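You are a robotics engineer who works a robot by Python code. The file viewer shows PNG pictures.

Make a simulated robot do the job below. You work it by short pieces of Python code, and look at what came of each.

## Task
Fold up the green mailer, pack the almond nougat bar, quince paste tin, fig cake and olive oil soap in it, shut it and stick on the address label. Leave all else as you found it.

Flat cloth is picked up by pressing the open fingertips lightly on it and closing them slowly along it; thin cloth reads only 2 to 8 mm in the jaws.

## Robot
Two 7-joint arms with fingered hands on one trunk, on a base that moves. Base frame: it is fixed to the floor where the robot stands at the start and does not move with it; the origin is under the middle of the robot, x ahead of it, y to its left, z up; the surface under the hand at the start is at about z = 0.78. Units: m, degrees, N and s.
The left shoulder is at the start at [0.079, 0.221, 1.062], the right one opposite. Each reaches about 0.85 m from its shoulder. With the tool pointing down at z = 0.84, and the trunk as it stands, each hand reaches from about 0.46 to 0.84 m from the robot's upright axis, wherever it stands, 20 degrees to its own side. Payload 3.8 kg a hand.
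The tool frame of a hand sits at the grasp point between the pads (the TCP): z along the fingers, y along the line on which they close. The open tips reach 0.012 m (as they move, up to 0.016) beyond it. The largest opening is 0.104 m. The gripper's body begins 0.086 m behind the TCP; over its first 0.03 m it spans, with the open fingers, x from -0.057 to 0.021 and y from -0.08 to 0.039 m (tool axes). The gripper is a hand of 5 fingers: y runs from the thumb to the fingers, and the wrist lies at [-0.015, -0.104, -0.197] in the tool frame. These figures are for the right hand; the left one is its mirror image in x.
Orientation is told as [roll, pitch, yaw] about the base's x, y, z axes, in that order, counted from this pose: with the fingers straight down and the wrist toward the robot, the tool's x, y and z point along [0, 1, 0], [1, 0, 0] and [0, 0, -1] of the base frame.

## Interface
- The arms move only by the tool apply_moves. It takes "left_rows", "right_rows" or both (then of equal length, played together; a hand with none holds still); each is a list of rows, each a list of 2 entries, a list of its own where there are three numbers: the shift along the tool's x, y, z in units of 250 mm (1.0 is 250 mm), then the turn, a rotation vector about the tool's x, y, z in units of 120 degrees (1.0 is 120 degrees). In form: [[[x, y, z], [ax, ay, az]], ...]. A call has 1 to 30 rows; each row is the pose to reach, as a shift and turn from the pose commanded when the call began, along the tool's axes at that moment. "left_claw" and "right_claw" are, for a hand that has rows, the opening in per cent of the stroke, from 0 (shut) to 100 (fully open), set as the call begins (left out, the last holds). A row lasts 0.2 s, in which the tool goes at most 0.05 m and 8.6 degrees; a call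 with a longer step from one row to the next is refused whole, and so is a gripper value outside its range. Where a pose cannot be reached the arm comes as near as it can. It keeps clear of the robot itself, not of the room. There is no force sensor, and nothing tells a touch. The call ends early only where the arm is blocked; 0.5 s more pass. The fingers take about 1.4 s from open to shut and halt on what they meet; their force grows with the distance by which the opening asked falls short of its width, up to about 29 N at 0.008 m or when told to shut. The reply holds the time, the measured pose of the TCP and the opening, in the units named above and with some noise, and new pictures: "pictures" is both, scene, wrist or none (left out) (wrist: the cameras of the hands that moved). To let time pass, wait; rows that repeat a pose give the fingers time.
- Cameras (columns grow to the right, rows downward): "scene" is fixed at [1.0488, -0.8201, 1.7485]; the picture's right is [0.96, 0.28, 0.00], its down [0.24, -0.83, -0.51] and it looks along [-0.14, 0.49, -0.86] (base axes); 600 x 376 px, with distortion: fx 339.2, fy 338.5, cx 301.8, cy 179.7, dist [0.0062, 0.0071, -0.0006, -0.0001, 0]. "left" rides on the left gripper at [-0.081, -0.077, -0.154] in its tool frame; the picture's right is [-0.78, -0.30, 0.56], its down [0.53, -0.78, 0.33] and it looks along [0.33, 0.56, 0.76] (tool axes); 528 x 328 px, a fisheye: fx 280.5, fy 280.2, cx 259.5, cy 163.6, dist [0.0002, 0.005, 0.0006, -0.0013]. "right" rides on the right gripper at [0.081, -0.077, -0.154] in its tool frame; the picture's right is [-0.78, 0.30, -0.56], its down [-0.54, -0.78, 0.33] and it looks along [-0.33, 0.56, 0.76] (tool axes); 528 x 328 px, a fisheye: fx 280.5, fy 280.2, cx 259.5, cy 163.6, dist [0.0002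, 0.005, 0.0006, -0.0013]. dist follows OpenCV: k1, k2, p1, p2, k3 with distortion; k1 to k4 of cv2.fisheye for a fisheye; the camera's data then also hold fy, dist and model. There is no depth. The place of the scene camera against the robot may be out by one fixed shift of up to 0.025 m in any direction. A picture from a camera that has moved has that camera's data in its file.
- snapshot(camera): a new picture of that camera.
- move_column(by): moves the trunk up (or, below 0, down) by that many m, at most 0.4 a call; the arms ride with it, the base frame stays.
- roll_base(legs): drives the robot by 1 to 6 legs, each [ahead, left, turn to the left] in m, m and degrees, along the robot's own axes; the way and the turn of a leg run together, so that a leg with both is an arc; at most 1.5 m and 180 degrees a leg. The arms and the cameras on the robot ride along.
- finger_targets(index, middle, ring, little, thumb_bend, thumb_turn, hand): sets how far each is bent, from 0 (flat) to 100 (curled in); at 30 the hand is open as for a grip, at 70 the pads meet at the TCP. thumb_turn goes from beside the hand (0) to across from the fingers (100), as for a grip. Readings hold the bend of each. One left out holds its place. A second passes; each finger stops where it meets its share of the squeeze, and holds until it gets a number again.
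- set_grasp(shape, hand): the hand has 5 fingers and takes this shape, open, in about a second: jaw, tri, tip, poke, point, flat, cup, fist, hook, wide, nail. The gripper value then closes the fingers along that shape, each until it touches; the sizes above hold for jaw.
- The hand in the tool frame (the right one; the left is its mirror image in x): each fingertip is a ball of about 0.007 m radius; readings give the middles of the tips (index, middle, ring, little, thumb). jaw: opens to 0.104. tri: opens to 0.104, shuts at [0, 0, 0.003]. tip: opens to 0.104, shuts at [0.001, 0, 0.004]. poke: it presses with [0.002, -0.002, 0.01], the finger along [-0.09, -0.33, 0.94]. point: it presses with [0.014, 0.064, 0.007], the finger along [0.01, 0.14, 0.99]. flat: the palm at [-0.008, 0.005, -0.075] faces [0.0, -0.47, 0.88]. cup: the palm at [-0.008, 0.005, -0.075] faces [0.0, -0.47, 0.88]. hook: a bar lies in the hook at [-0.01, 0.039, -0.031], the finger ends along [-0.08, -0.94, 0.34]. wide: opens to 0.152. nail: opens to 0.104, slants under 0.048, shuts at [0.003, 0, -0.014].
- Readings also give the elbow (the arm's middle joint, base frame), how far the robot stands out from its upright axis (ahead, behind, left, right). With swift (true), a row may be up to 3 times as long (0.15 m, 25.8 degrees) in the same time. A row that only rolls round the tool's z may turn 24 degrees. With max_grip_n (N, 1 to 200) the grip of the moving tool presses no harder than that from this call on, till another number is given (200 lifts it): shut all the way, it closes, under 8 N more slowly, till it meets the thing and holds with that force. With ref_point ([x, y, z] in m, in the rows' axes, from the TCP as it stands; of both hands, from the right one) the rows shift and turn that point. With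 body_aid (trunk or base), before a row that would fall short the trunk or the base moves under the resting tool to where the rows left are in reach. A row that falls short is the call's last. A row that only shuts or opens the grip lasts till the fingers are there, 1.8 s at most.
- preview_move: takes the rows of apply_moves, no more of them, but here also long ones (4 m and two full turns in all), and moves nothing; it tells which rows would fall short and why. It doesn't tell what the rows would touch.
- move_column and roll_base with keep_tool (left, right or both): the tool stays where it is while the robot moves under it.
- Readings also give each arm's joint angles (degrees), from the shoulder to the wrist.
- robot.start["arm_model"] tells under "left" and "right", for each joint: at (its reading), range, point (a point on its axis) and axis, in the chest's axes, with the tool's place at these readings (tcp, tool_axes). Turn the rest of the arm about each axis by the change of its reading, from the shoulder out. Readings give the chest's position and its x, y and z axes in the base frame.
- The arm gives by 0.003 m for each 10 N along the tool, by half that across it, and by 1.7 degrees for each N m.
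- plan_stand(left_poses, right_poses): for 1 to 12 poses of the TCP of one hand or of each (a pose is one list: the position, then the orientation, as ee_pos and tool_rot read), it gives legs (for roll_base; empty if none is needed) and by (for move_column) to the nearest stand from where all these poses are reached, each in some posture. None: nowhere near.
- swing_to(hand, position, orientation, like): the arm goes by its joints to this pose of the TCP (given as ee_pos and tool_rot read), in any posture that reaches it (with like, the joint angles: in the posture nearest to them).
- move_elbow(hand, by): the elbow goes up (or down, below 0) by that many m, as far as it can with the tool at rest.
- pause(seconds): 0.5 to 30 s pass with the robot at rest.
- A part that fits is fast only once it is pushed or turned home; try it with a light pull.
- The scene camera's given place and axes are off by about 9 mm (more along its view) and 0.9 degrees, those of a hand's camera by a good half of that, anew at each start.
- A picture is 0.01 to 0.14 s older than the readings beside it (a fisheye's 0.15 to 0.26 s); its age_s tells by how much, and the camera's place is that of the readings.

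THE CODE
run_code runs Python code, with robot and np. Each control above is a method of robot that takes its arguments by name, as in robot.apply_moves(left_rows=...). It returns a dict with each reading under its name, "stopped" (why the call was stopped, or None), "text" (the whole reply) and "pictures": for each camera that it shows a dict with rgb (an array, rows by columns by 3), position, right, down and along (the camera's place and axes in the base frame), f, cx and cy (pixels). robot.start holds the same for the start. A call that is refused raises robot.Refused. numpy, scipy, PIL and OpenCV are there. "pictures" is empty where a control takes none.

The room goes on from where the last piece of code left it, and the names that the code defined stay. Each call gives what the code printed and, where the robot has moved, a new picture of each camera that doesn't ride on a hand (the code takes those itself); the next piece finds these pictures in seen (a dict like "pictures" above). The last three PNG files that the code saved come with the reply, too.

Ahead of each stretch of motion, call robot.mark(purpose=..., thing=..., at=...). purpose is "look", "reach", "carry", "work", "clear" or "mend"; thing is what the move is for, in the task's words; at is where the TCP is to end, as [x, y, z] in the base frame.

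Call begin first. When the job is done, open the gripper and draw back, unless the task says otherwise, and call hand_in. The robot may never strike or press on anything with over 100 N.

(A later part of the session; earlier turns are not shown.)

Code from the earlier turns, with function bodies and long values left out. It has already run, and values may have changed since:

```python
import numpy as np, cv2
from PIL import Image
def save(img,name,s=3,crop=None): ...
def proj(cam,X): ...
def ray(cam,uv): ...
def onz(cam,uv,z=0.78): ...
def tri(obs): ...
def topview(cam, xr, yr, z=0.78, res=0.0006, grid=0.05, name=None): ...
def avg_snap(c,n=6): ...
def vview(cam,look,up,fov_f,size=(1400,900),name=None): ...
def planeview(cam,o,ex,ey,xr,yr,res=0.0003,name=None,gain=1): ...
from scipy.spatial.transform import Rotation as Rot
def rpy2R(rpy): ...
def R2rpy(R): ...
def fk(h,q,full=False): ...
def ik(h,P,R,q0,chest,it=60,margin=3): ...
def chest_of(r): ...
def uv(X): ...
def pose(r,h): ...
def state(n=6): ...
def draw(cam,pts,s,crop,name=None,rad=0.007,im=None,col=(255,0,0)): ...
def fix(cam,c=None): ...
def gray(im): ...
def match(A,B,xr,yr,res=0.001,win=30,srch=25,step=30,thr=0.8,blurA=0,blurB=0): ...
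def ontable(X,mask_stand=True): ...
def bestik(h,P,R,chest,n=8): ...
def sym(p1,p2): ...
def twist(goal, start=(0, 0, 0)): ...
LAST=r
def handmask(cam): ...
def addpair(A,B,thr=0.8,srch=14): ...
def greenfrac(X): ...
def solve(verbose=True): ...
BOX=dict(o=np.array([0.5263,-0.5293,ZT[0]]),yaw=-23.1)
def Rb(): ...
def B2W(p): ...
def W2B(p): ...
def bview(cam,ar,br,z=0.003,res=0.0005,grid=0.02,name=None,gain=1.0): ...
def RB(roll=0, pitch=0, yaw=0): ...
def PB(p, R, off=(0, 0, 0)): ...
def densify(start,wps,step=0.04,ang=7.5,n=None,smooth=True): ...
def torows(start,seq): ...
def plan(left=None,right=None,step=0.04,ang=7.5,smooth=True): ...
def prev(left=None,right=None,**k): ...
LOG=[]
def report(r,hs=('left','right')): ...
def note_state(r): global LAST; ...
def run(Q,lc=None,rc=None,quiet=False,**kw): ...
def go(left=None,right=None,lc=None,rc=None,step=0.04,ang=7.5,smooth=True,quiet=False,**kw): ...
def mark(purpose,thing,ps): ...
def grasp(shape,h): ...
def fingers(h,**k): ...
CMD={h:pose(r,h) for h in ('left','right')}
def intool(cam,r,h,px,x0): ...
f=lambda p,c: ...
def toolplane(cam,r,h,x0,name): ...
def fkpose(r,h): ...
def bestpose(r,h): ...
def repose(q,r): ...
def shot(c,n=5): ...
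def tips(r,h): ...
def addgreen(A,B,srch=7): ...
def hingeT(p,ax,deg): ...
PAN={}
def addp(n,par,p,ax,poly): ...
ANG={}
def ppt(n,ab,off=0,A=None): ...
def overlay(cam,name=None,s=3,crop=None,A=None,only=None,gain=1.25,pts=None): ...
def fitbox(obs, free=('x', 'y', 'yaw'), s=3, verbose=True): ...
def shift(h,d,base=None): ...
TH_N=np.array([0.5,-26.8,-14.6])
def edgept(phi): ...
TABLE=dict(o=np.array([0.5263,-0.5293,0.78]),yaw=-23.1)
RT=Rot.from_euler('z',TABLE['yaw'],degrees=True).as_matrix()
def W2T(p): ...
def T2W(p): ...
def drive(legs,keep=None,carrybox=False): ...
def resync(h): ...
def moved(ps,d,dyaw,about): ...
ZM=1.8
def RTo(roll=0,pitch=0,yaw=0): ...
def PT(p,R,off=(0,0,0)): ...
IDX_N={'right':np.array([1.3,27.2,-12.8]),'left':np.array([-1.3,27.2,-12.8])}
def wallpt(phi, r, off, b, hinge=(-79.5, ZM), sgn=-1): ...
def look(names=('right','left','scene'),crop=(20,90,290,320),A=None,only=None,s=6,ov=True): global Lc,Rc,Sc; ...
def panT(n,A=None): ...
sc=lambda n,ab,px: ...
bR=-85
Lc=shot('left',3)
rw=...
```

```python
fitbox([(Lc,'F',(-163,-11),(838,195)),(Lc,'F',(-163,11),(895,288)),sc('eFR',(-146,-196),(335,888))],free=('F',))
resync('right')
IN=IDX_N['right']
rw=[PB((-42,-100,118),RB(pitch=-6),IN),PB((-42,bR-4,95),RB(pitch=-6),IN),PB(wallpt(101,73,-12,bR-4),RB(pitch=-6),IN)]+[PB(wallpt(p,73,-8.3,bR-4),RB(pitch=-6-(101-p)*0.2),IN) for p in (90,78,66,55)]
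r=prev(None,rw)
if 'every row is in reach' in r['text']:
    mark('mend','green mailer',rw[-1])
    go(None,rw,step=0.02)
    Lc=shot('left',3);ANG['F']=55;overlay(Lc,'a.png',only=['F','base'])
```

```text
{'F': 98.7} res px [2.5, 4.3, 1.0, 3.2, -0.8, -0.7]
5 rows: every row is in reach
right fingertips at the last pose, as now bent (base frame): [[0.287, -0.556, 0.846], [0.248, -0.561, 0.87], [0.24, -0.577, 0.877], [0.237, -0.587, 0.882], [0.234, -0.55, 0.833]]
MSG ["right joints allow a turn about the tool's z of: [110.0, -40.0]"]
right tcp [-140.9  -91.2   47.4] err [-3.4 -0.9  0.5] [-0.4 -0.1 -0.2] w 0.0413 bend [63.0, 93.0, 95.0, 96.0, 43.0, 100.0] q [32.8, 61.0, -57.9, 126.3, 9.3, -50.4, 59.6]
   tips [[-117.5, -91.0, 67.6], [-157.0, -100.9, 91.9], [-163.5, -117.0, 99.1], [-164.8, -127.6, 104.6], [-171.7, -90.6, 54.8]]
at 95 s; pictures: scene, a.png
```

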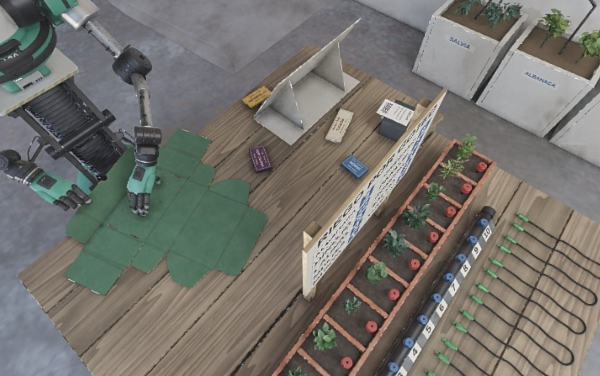

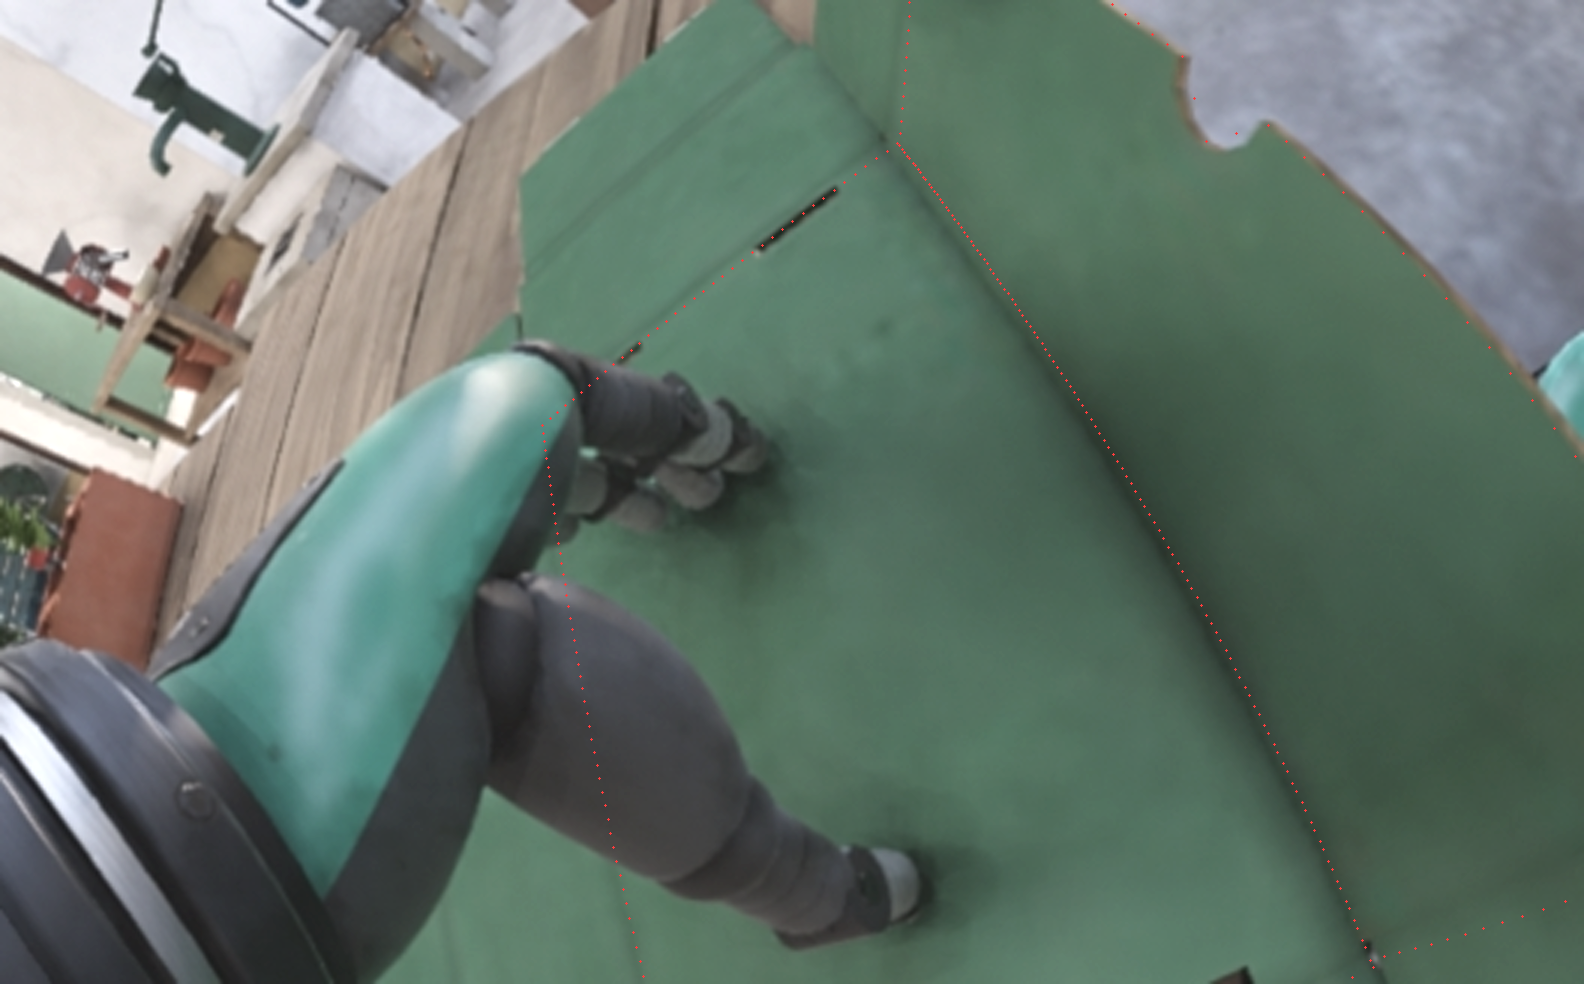

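```python
rw=[PB(wallpt(p,73,-8.3,bR-4),RB(pitch=-6-(101-p)*0.2),IN) for p in (68,82,95)]+[PB((-48,bR-6,92),RB(pitch=-6),IN),PB((-42,-115,125),RB(pitch=-6),IN),PB((-20,-200,135),RB(pitch=-10,yaw=15),IN)]
mark('clear','green mailer',rw[-1])
go(None,rw,step=0.025)
ANG['F']=90;look(['left','right'],only=['F','base','eFR','eFL'])
```

```text
MSG ["right joints allow a turn about the tool's z of: [180.0, -150.0]"]
right tcp [ -44.9 -206.6  116. ] err [-1.5  1.  -1.7] [-0.2  0.3 -0.4] w 0.04 bend [65.0, 93.0, 95.0, 96.0, 43.0, 100.0] q [53.4, 58.2, -52.1, 97.2, 69.4, -45.5, -0.4]
   tips [[-22.7, -200.5, 134.0], [-55.2, -219.2, 161.8], [-56.7, -236.4, 169.4], [-54.6, -246.8, 175.0], [-75.6, -213.7, 126.4]]
at 103 s; pictures: scene, a.png, b.png
```

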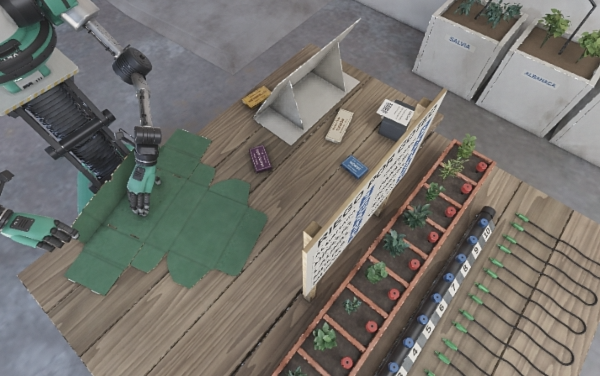

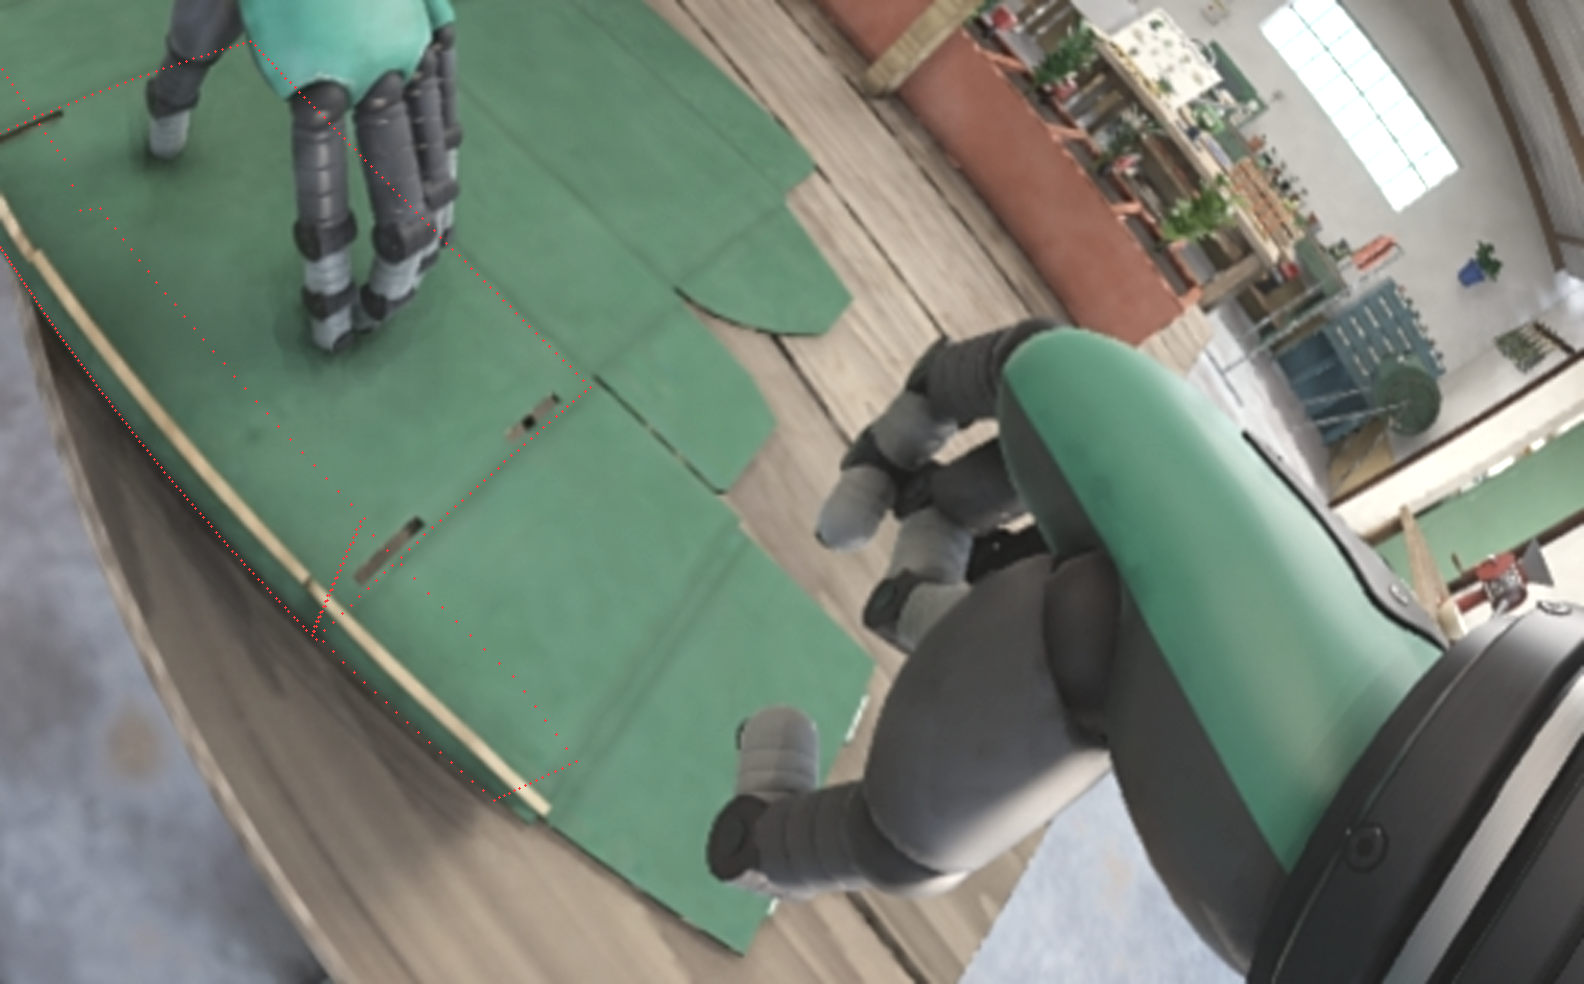

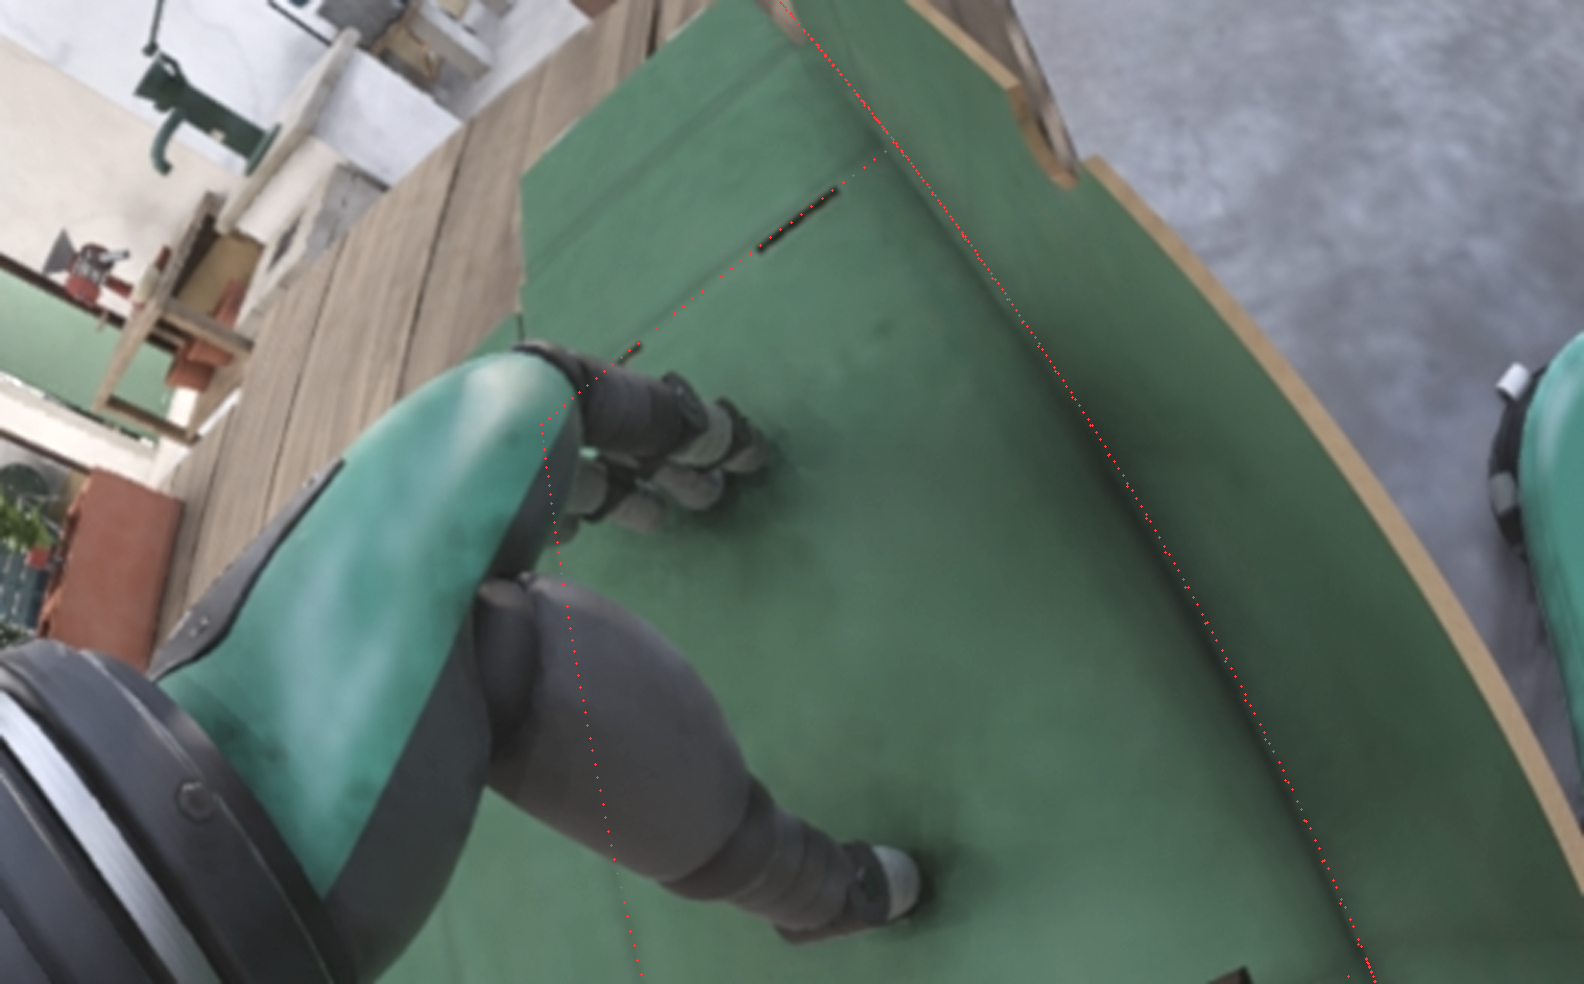

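```python
fitbox([(Lc,'F',(-163,-11),(1015,85)),(Lc,'F',(-163,11),(1090,160)),(Rc,'F',(-163,-121),(308,578)),(Rc,'F',(-163,-11),(35,255))],free=('F',))
MCP={0:(12,17,-76),1:(-11,19,-76),2:(-33,17,-78),3:(-49,10,-82)}
FL={0:(48,26,20),1:(50,32,20),2:(48,30,20),3:(42,22,19)}
def finger_chain(i,tip):
    m=np.array(MCP[i],float);L=FL[i];d=np.array(tip,float)-m;D=np.hypot(d[1],d[2])
    cs=np.radians(np.linspace(0,100,201));vy=L[0]+L[1]*np.cos(cs)+L[2]*np.cos(2*cs);vz=L[1]*np.sin(cs)+L[2]*np.sin(2*cs)
    k=np.argmin(abs(np.hypot(vy,vz)-D));c=cs[k];a=np.arctan2(d[2],d[1])-np.arctan2(vz[k],vy[k])
    P_=[m];s=0
    for j in range(3):
        s+=L[j];p=P_[-1]+L[j]*np.array([0,np.cos(a+j*c),np.sin(a+j*c)]);p[0]=m[0]+d[0]*s/sum(L);P_.append(p)
    P_[-1]=np.array(tip,float);return P_
def thumb_chain(tip):
    m=np.array([3,-33,-95.]);d=np.array(tip,float)-m;D=np.linalg.norm(d);u=d/D;L=(49,30,22)
    cs=np.radians(np.linspace(0,90,181));vy=L[0]+L[1]*np.cos(.5*cs)+L[2]*np.cos(1.7*cs);vz=L[1]*np.sin(.5*cs)+L[2]*np.sin(1.7*cs)
    k=np.argmin(abs(np.hypot(vy,vz)-D));c=cs[k];a=-np.arctan2(vz[k],vy[k])
    n=np.array([0,1.,0]) if tip[0]<25 else np.array([-1.,0,0]);n=n-u*(n@u);n/=np.linalg.norm(n)
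    P_=[m]
    for l,t in zip(L,(a,a+.5*c,a+1.7*c)):P_.append(P_[-1]+l*(np.cos(t)*u+np.sin(t)*n))
    P_[-1]=np.array(tip,float);return P_
def spheres(tp,h):
    # tp: 5 tips in mm for the RIGHT hand; mirrored for left
    S_=[]
    def seg(a,b,r0,r1,nm):
        a=np.array(a,float);b=np.array(b,float)
        for t in np.linspace(0,1,max(2,int(np.linalg.norm(b-a)/6))):S_.append((*(a+(b-a)*t),r0+(r1-r0)*t,nm))
    for i in range(4):
        c=finger_chain(i,tp[i]);nm='imrl'[i]
        seg(c[0],c[1],11,9.5,nm+'1');seg(c[1],c[2],9,8,nm+'2');seg(c[2],c[3],8,7.3,nm+'3')
    c=thumb_chain(tp[4]);seg(c[0]+(c[1]-c[0])*.2,c[0]+(c[1]-c[0])*.6,19,19,'t0');seg(c[0]+(c[1]-c[0])*.6,c[1],19,12,'t0');seg(c[1],c[2],11,9.5,'t2');seg(c[2],c[3],9,8,'t3')
    for x in (7,-17,-41): seg((x,10,-82),(x*.8-3,-45,-128),16,22,'palm')
    seg((-15,-62,-143),(-15,-104,-197),42,45,'wrist');seg((81,-77,-154),(85,-85,-165),18,18,'cam');seg((81,-85,-165),(15,-95,-180),8,8,'cam')
    A=np.array([s[:4] for s in S_]);N=np.array([s[4] for s in S_])
    if h=='left':A[:,0]*=-1
    return A,N
def curtips(h):
    t=np.array(LAST[h+'_fingertips'])*1000
    if h=='left':t[:,0]*=-1
    return t
JAW=np.array([[6,59,3],[-11,59,4],[-28,60,0],[-43,57,-19],[0,-60,2]],float);SHUT=np.array([[6,8,4],[-11,8,4],[-27,9,0],[-42,11,-12],[0,-9,3]],float)
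def jawtips(pc):t=JAW*pc/100+SHUT*(1-pc/100);return t
NAILT=curtips('right').copy()
POINT=np.array([[12,96,-24],[-10,-3,-47],[-25,-7,-55],[-36,-7,-62],[0,-27,-15]],float)
def placed(ps,tp,h):
    A,N=spheres(tp,h);X=W2B(ps[0]+A[:,:3]/1000@ps[1].T)*1000;return X,A[:,3],N
def polydist(X,n,A=None):
    T=panT(n,A);Y=(X-T[:3,3])@T[:3,:3];poly=PAN[n][3][:,:2].astype(np.float32)
    d=np.array([max(0,-cv2.pointPolygonTest(poly,(float(y[0]),float(y[1])),True)) for y in Y])
    return np.hypot(d,Y[:,2]-ZM)-1.2
def clear(ps,tp,h,A=None,thr=6,other=None,table=True):
    X,r,N=placed(ps,tp,h);out={}
    for n in PAN:
        if n.startswith('slot'):continue
        d=polydist(X,n,A)-r
        for nm in set(N[d<thr]):out[nm+'-'+n]=round(float(d[N==nm].min()))
    if table:
        on=W2T(B2W(X/1000))[:,0]>-209-r;d=np.where(on,X[:,2]-r,99)
        for nm in set(N[d<thr]):out[nm+'-table']=round(float(d[N==nm].min()))
    if other is not None:
        X2,r2,N2=placed(*other);D=np.linalg.norm(X[:,None]-X2[None],axis=2)-r[:,None]-r2[None];i,j=np.unravel_index(D.argmin(),D.shape)
        if D.min()<25:out['%s-other.%s'%(N[i],N2[j])]=round(float(D.min()))
    return out
def drawhand(cam,h,name,s=3,crop=None):
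    cam=fix(cam);X,r,N=placed(bestpose(LAST,h),curtips(h),h);H,W=cam['rgb'].shape[:2];crop=crop or (0,0,W,H);im=None
    for x,rr in list(zip(X,r))[::2]:im=draw(cam,B2W(x/1000),s,crop,None,rr/1000,im)
    Image.fromarray(im).save(name)
drawhand(Rc,'left','a.png');Sc=shot('scene');drawhand(Sc,'right','b.png',10,(0,170,110,280));drawhand(Sc,'left','c.png',10,(90,110,200,230))
```

```text
{'F': 76.1} res px [0.3, 2.1, 0.6, 2.4, -2.5, -0.4, -0.0, -2.1]
at 106 s; pictures: a.png, b.png, c.png
```

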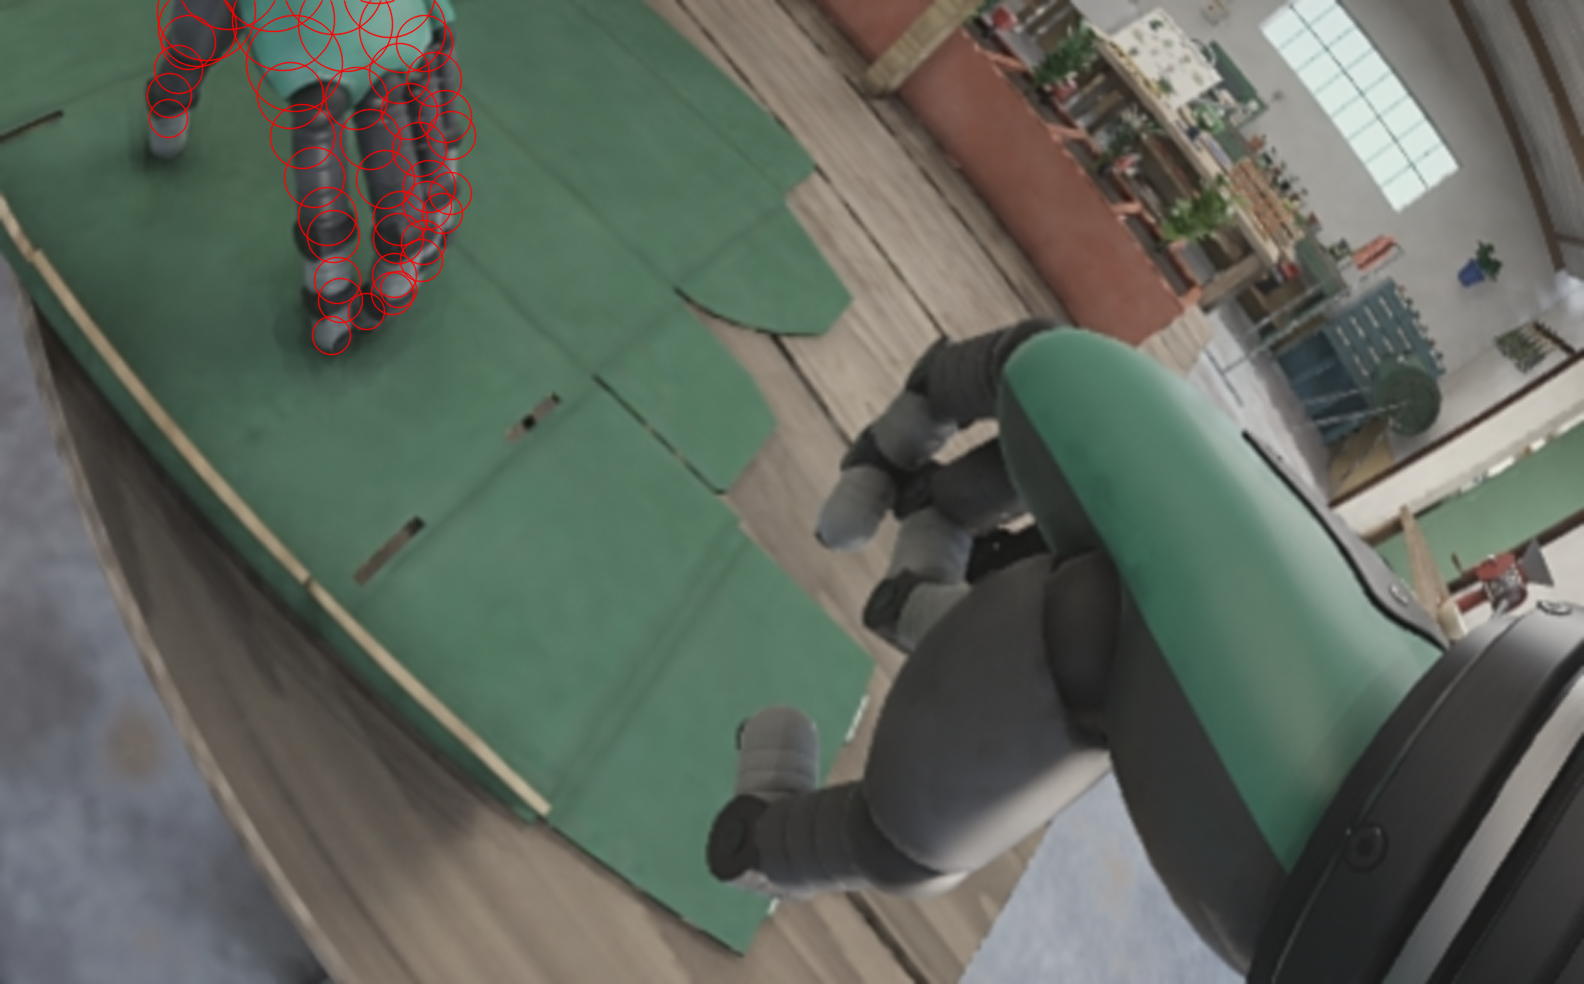

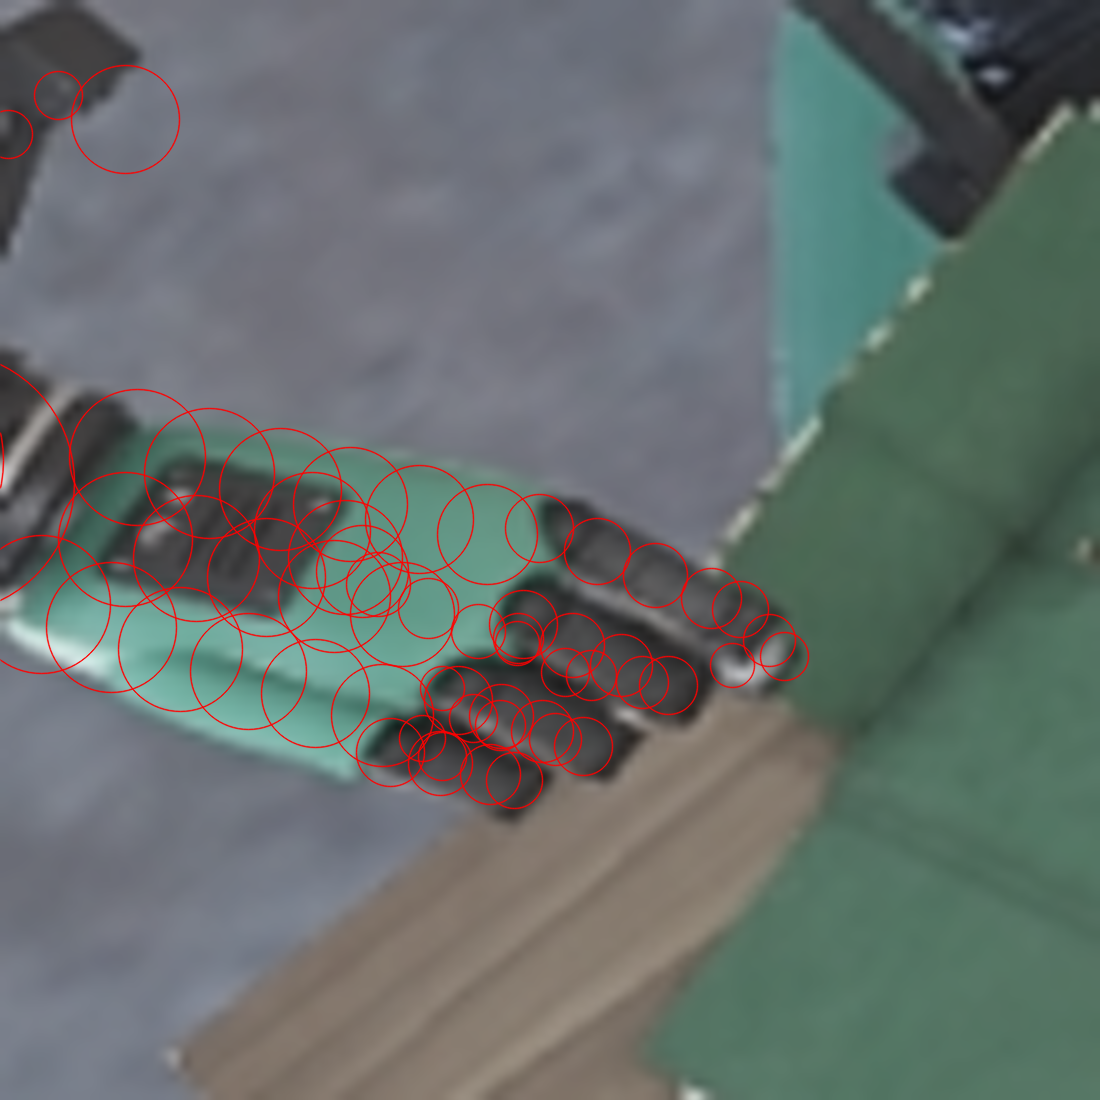

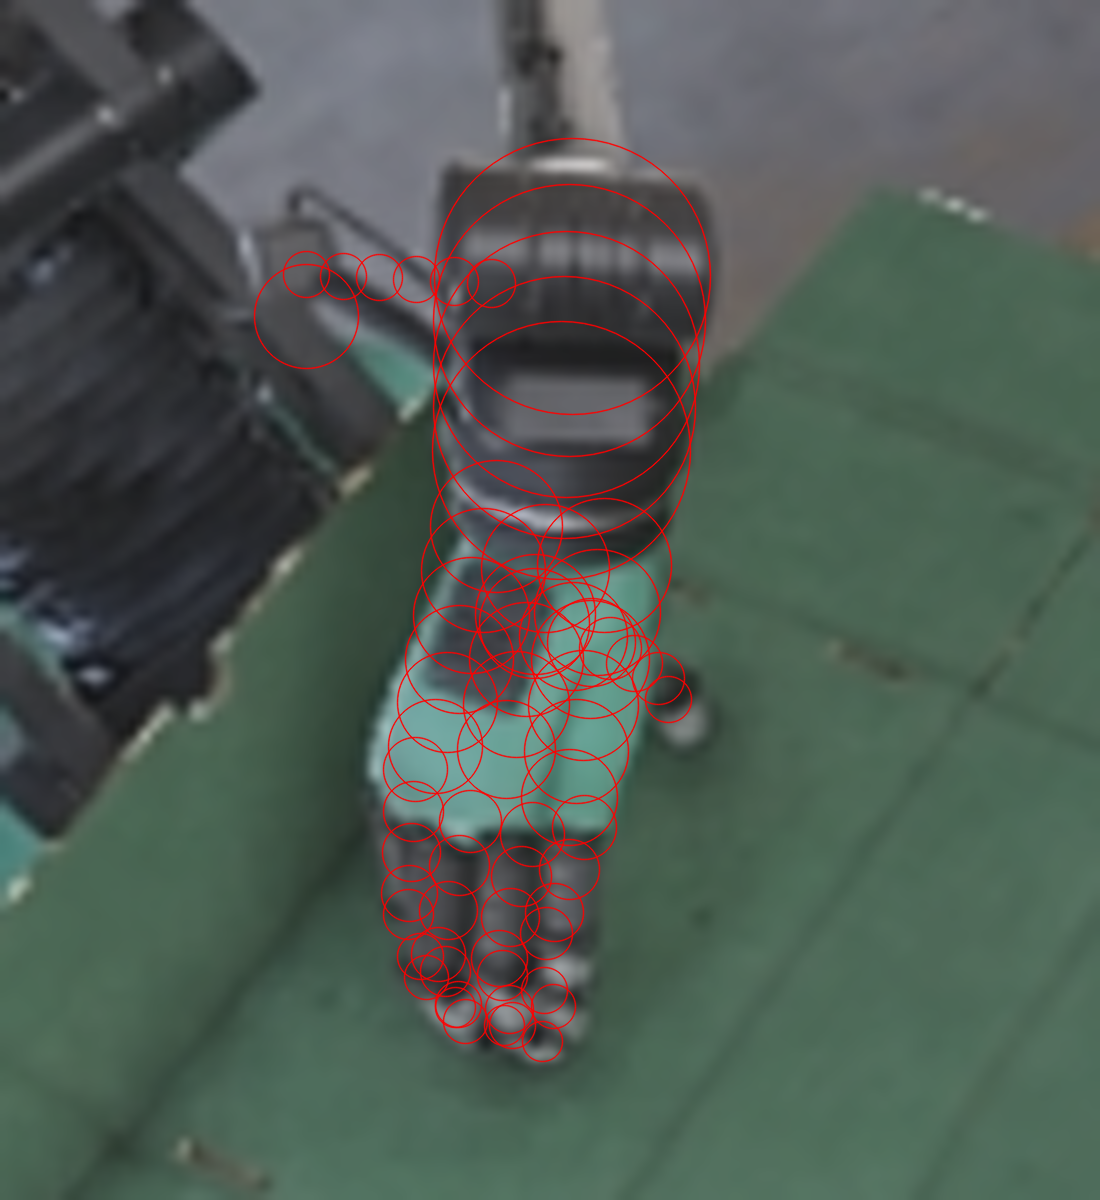

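```python
import copy
BOX_NOW=copy.deepcopy(BOX)
def chest_at(Ta,Tb,heading=None,dz=0):
    # dz relative to the present trunk height; bow from the two known heights
    f=-dz/0.103;pit=np.radians(6.4+7.6*f);hd=TABLE['yaw'] if heading is None else heading
    Rz=Rot.from_euler('z',hd,degrees=True).as_matrix();p=T2W((Ta,Tb,0));p[2]=1.177+dz
    return p+Rz@np.array([0.001+0.039*f,0,0]),Rz@Rot.from_euler('y',pit).as_matrix()
def track(h,seq,chest,q0=None):
    q=LAST[h+'_joint angles'] if q0 is None else q0;out=[]
    for p,R in seq:
        q,ep,er=ik(h,p,R,q,chest,80);out.append((round(ep*1000),round(er),q.round().astype(int).tolist()))
    return out
BOX['o']=T2W((-100,20,0));BOX['yaw']=-23.1
bH=-92
hold=PB((-80,bH,13),RB(0,0,0))
print('hold',clear(hold,JAW,'left',dict(F=90),table=False))
IP=POINT[0]
def backpt(phi,r,off,b):return wallpt(phi,r,off,b,(79.5,ZM),1)
seq=[]
for phi,pit,yaw in [(33,-10,80),(45,-14,80),(60,-18,84),(75,-18,88),(90,-15,92),(105,-12,95),(120,-10,98),(132,-8,100)]:
    ps=PB(backpt(phi,102,8.5,-98),RB(0,pit,yaw),IP);seq.append(ps)
    A=dict(F=90,B=phi,lid=7)
    print(phi,clear(ps,POINT,'right',A,other=(hold,JAW,'left')),'| L',{k:v for k,v in clear(hold,JAW,'left',A,table=False).items() if 'base' not in k and '-F' not in k})
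for Ta,Tb,dz in [(-530,-50,0),(-530,-50,-0.07),(-500,-50,0),(-500,-50,-0.05)]:
    c=chest_at(Ta,Tb,dz=dz);print(Ta,Tb,dz,[t[:2] for t in track('right',seq,c)],track('left',[hold],c))
print(track('right',seq,chest_at(-500,-50,dz=-0.05)))
BOX.update(copy.deepcopy(BOX_NOW))
```

```text
hold {'i3-base': 0, 'm3-base': -1, 'r3-base': 3, 'i1-F': 5, 'palm-F': -4, 'r1-F': 5, 'l1-F': 1}
33 {'i2-lid': -4, 'i3-lid': -4, 'r1-dR': -7, 'i2-dR': -8, 'i3-dR': -7, 'i1-dR': -2, 'palm-dR': -4, 'm1-dR': -1, 'l1-dR': 4} | L {}
45 {'i2-lid': -3, 'i3-lid': -3, 'r1-dR': 4, 'i2-dR': -9, 'i3-dR': -5, 'i1-dR': -6, 'palm-dR': 1, 'm1-dR': 0} | L {}
60 {'i2-lid': 0, 'i3-lid': 0, 'i1-dR': -11, 'i3-dR': -3, 'i2-dR': -9} | L {}
75 {'i2-lid': 2, 'i3-lid': 1, 'i1-dR': -5, 'i3-dR': 0, 'palm-dR': 5, 'i2-dR': -3} | L {}
90 {'i2-lid': 4, 'i3-lid': 2, 'i1-dR': 3, 'i3-dR': 3, 'i2-dR': 3} | L {}
105 {'i3-lid': 2, 'i2-dR': 6, 'i3-dR': 5} | L {}
120 {'i3-lid': 2} | L {}
132 {'i3-lid': 2} | L {'wrist-tuck': -16}
-530 -50 0 [(0, 0), (0, 0), (0, 0), (0, 0), (0, 0), (0, 0), (0, 0), (0, 0)] [(0, 0, [5, 8, -50, 121, -24, -90, 46])]
-530 -50 -0.07 [(0, 0), (0, 0), (0, 0), (0, 0), (0, 0), (0, 0), (0, 0), (0, 0)] [(0, 0, [16, 6, -55, 131, -24, -105, 45])]
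-500 -50 0 [(0, 0), (0, 0), (0, 0), (0, 0), (0, 0), (0, 0), (0, 0), (0, 0)] [(0, 0, [1, 9, -53, 125, -28, -90, 47])]
-500 -50 -0.05 [(0, 0), (0, 0), (0, 0), (0, 0), (0, 0), (0, 0), (0, 0), (0, 0)] [(0, 0, [8, 8, -57, 132, -28, -101, 46])]
[(0, 0, [61, 40, -55, 77, 100, -63, -62]), (0, 0, [58, 42, -53, 81, 103, -61, -63]), (0, 0, [56, 43, -50, 82, 108, -64, -68]), (0, 0, [56, 45, -50, 85, 110, -67, -69]), (0, 0, [57, 47, -51, 90, 109, -70, -67]), (0, 0, [58, 49, -52, 95, 107, -71, -65]), (0, 0, [57, 50, -53, 99, 106, -72, -65]), (0, 0, [56, 52, -54, 101, 105, -72, -65])]
at 106 s; pictures: none, as the robot has not moved
```

```python
BOX['o']=T2W((-100,20,0));BOX['yaw']=-23.1
import itertools
for pc,pit in [(100,0),(100,-8),(100,8),(75,0),(75,-8),(75,-15)]:
    tp=jawtips(pc)
    for a in (-25,-15,-5):
        ps=PB((a,bH+10,10.5),RB(0,pit,0),tp[1]*[-1,1,1])
        c=clear(ps,tp,'left',dict(F=90,B=130,lid=5),table=False,thr=5)
        print(pc,pit,a,{k:v for k,v in c.items() if 'base' not in k})
def minclear(ps,tp,h,A,ignore=(),panels=None):
    X,r,N=placed(ps,tp,h);m=(X[:,2]-r)[~np.isin(N,ignore)].min()
    for n in panels:
        d=polydist(X,n,A)-r;m=min(m,d[~np.isin(N,ignore)].min())
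    return m
for phi in (30,45,60,80):
    res=[]
    for r_,b,pit,yaw,roll in itertools.product((90,97),(-104,),(-5,-12,-20),(60,70,80,90,100),(0,)):
        ps=PB(backpt(phi,r_,8.8,b),RB(roll,pit,yaw),IP)
        res.append((round(minclear(ps,POINT,'right',dict(F=90,B=phi,lid=5,dR=8),('i3',),('B','lid','dR','eBR','oR'))),r_,b,pit,yaw))
    print(phi,sorted(res)[::-1][:8])
BOX.update(copy.deepcopy(BOX_NOW))
```

```text
100 0 -25 {'r1-F': 2, 'i1-F': 1, 'palm-F': -5, 'm1-F': 3, 'l1-F': 0}
100 0 -15 {'palm-F': 1, 'wrist-tuck': -3}
100 0 -5 {'t0-F': 4, 'wrist-lid': 3, 'wrist-tuck': -11}
100 -8 -25 {'r1-F': -11, 'i1-F': -10, 'palm-F': -10, 'm1-F': -8, 'l1-F': -12, 'i1-eFR': 3, 'palm-eFR': 5}
100 -8 -15 {'r1-F': -1, 'i1-F': 0, 'palm-F': -12, 'm1-F': 2, 'l1-F': -7, 'palm-eFR': 5}
100 -8 -5 {'palm-F': -7, 'l1-F': 2}
100 8 -25 {'wrist-lid': -2, 'wrist-tuck': -29}
100 8 -15 {'palm-lid': 2, 'wrist-lid': -12, 'palm-tuck': 2, 'wrist-tuck': -38}
100 8 -5 {'t0-F': -1, 'palm-lid': -5, 'wrist-lid': -22, 'cam-tuck': -3, 'palm-tuck': -3, 'wrist-tuck': -46, 'palm-dR': 1, 'wrist-dR': 0}
75 0 -25 {'palm-F': 3, 'wrist-tuck': -5}
75 0 -15 {'t0-F': 2, 'wrist-lid': 0, 'wrist-tuck': -13}
75 0 -5 {'t0-F': -8, 'wrist-lid': -8, 'wrist-tuck': -21}
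75 -8 -25 {'r1-F': 2, 'i1-F': 2, 'palm-F': -9, 'm1-F': 4, 'l1-F': -4}
75 -8 -15 {'palm-F': -5}
75 -8 -5 {'palm-F': 0, 't0-F': 0}
75 -15 -25 {'r1-F': -7, 'i1-F': -7, 'palm-F': -14, 'm1-F': -5, 'l1-F': -9, 'i1-eFR': 4, 'palm-eFR': 4}
75 -15 -15 {'i1-F': 3, 'palm-F': -16, 'r1-F': 3, 'l1-F': -5, 'palm-eFR': 4}
75 -15 -5 {'palm-F': -12, 'palm-eFR': 5}
30 [(-7, 97, -104, -5, 60), (-7, 90, -104, -12, 100), (-8, 97, -104, -5, 80), (-8, 97, -104, -12, 100), (-8, 97, -104, -12, 70), (-8, 90, -104, -5, 80), (-8, 90, -104, -5, 70), (-8, 90, -104, -12, 70)]
45 [(2, 97, -104, -20, 100), (-1, 97, -104, -12, 100), (-2, 90, -104, -12, 100), (-3, 97, -104, -20, 90), (-3, 90, -104, -20, 100), (-3, 90, -104, -20, 90), (-6, 90, -104, -20, 80), (-7, 97, -104, -5, 60)]
60 [(3, 97, -104, -20, 100), (3, 90, -104, -20, 100), (2, 97, -104, -12, 100), (1, 97, -104, -5, 100), (1, 90, -104, -12, 100), (0, 97, -104, -20, 90), (0, 90, -104, -5, 100), (-1, 90, -104, -20, 90)]
80 [(5, 97, -104, -12, 100), (5, 97, -104, -20, 100), (5, 90, -104, -20, 100), (4, 97, -104, -5, 100), (4, 90, -104, -5, 100), (4, 90, -104, -12, 100), (2, 97, -104, -12, 90), (2, 97, -104, -20, 90)]
at 106 s; pictures: none, as the robot has not moved
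```

```python
print('leg',W2T(onz(Lc,np.array([[1205,495],[1212,468]])/3,0.0)),'base rim',W2T(onz(Lc,np.array([[1522,500],[1540,380],[1580,640]])/3,0.15)), 'robot',W2T([*LAST['robot x, y, heading'][:2],0.78]))
resync('right');CMD['left']=shift('left',(1,-0.5,0))
D=RT@np.array([0.144,-0.061,0])
hov=PB((-92,bH,118),RB(0,0,0))
hov0=(hov[0]-D,hov[1])
lw=[shift('left',(0,0,45)),PB((-20,5,112),RB(yaw=-72)),PB((-110,10,125),RB(yaw=-35)),hov0]
rw=[PT((-190,-300,150),RTo(0,-10,40),IN),PT((-150,-250,140),RTo(0,-10,75),IN)]
Q=plan(lw,rw)
for a,b in zip(Q['left'],Q['right']):print(clear(a,JAW,'left',other=(b,NAILT,'right'),table=False),end=' ')
prev(lw,rw)
```

```text
leg [[-187.03837945 -308.91290241 -778.5       ]
 [-203.72256461 -338.93117094 -778.5       ]] base rim [[-498.24685482 -150.09237578 -628.5       ]
 [-566.27615884 -255.57263913 -628.5       ]
 [-513.04190302  -11.97092305 -628.5       ]] robot [-688.91208565   15.99681978    1.5       ]
{} {} {} {} {} {} {} {} {} {} {} {} {} 13 rows: every row is in reach
left fingertips at the last pose, as now bent (base frame): [[0.26, -0.461, 0.892], [0.262, -0.444, 0.891], [0.265, -0.428, 0.894], [0.264, -0.412, 0.914], [0.145, -0.443, 0.894]]
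right fingertips at the last pose, as now bent (base frame): [[0.291, -0.701, 0.921], [0.276, -0.736, 0.949], [0.286, -0.75, 0.956], [0.294, -0.757, 0.962], [0.258, -0.744, 0.913]]
at 109 s; pictures: scene
```

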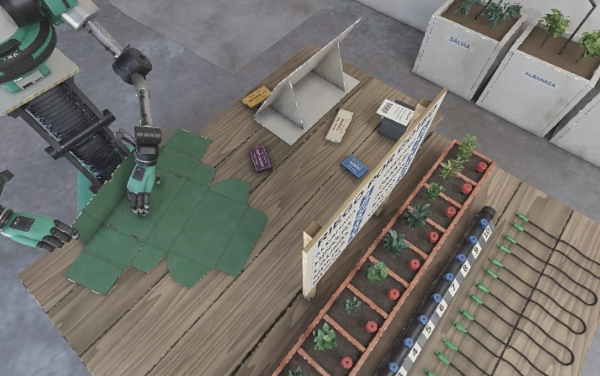

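```python
mark('reach','green mailer',PB((-92,bH,60),RB(0,0,0)))
run(Q,lc=50)
drive([[0.144,-0.061,0]])
resync('left');resync('right')
fingers('right',index=0)
look(['left','scene'],only=['F','base','eFR','eFL','lid','iR','iL'])
```

```text
MSG ["left joints allow a turn about the tool's z of: [280.0, 0.0]", "right joints allow a turn about the tool's z of: [220.0, -110.0]"]
left tcp [-213.8    8.3  116.4] err [-1.5  0.3 -1.6] [0.1 0.  0.1] w 0.0519 bend [50.0, 50.0, 50.0, 50.0, 50.0, 100.0] q [19.9, -9.4, -56.2, 115.8, -33.1, -115.5, 55.2]
   tips [[-180.5, 2.6, 113.6], [-181.0, 20.2, 114.0], [-179.0, 35.9, 116.8], [-179.0, 51.9, 129.8], [-248.1, 9.0, 114.1]]
right tcp [-110.  -255.5  123.9] err [-0.1 -1.3  1.2] [-0.2 -0.2  0.4] w 0.04 bend [65.0, 93.0, 95.0, 96.0, 43.0, 100.0] q [56.3, 58.1, -47.0, 76.3, 112.6, -73.6, -71.4]
   tips [[-98.0, -234.3, 142.7], [-108.6, -270.4, 170.4], [-97.8, -283.8, 178.1], [-89.1, -289.8, 183.8], [-126.8, -280.6, 134.9]]
base [  0.0018  -0.3574 -22.9   ] T [-550.  -48.    2.] None
left tcp [-94.9 -91.4 117.1] err [ 1.8  0.  -0.9] [ 0.1  0.  -0.2] w 0.0519 bend [50.0, 50.0, 50.0, 50.0, 50.0, 100.0] q [19.8, -9.3, -56.2, 115.9, -33.1, -115.4, 55.2]
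   tips [[-61.5, -97.0, 113.7], [-62.0, -79.4, 114.1], [-60.0, -63.7, 117.0], [-60.0, -47.6, 129.9], [-129.1, -90.6, 114.2]]
right tcp [   8.2 -356.9  123.5] err [ 1.1 -3.8  0.8] [-0.2 -0.2  0.1] w 0.04 bend [65.0, 93.0, 95.0, 96.0, 43.0, 100.0] q [56.3, 58.2, -47.0, 76.4, 112.6, -73.6, -71.3]
   tips [[20.4, -335.0, 142.5], [9.9, -371.1, 170.2], [20.6, -384.5, 177.9], [29.3, -390.5, 183.6], [-8.4, -381.3, 134.7]]
right [15.0, 93.0, 95.0, 96.0, 43.0, 100.0] [[10.1, 80.9, -15.1], [-9.0, -4.1, -47.1], [-25.2, -8.5, -55.6], [-35.8, -8.2, -61.2], [1.5, -28.1, -15.3]]
at 117 s; pictures: scene, b.png, c.png
```

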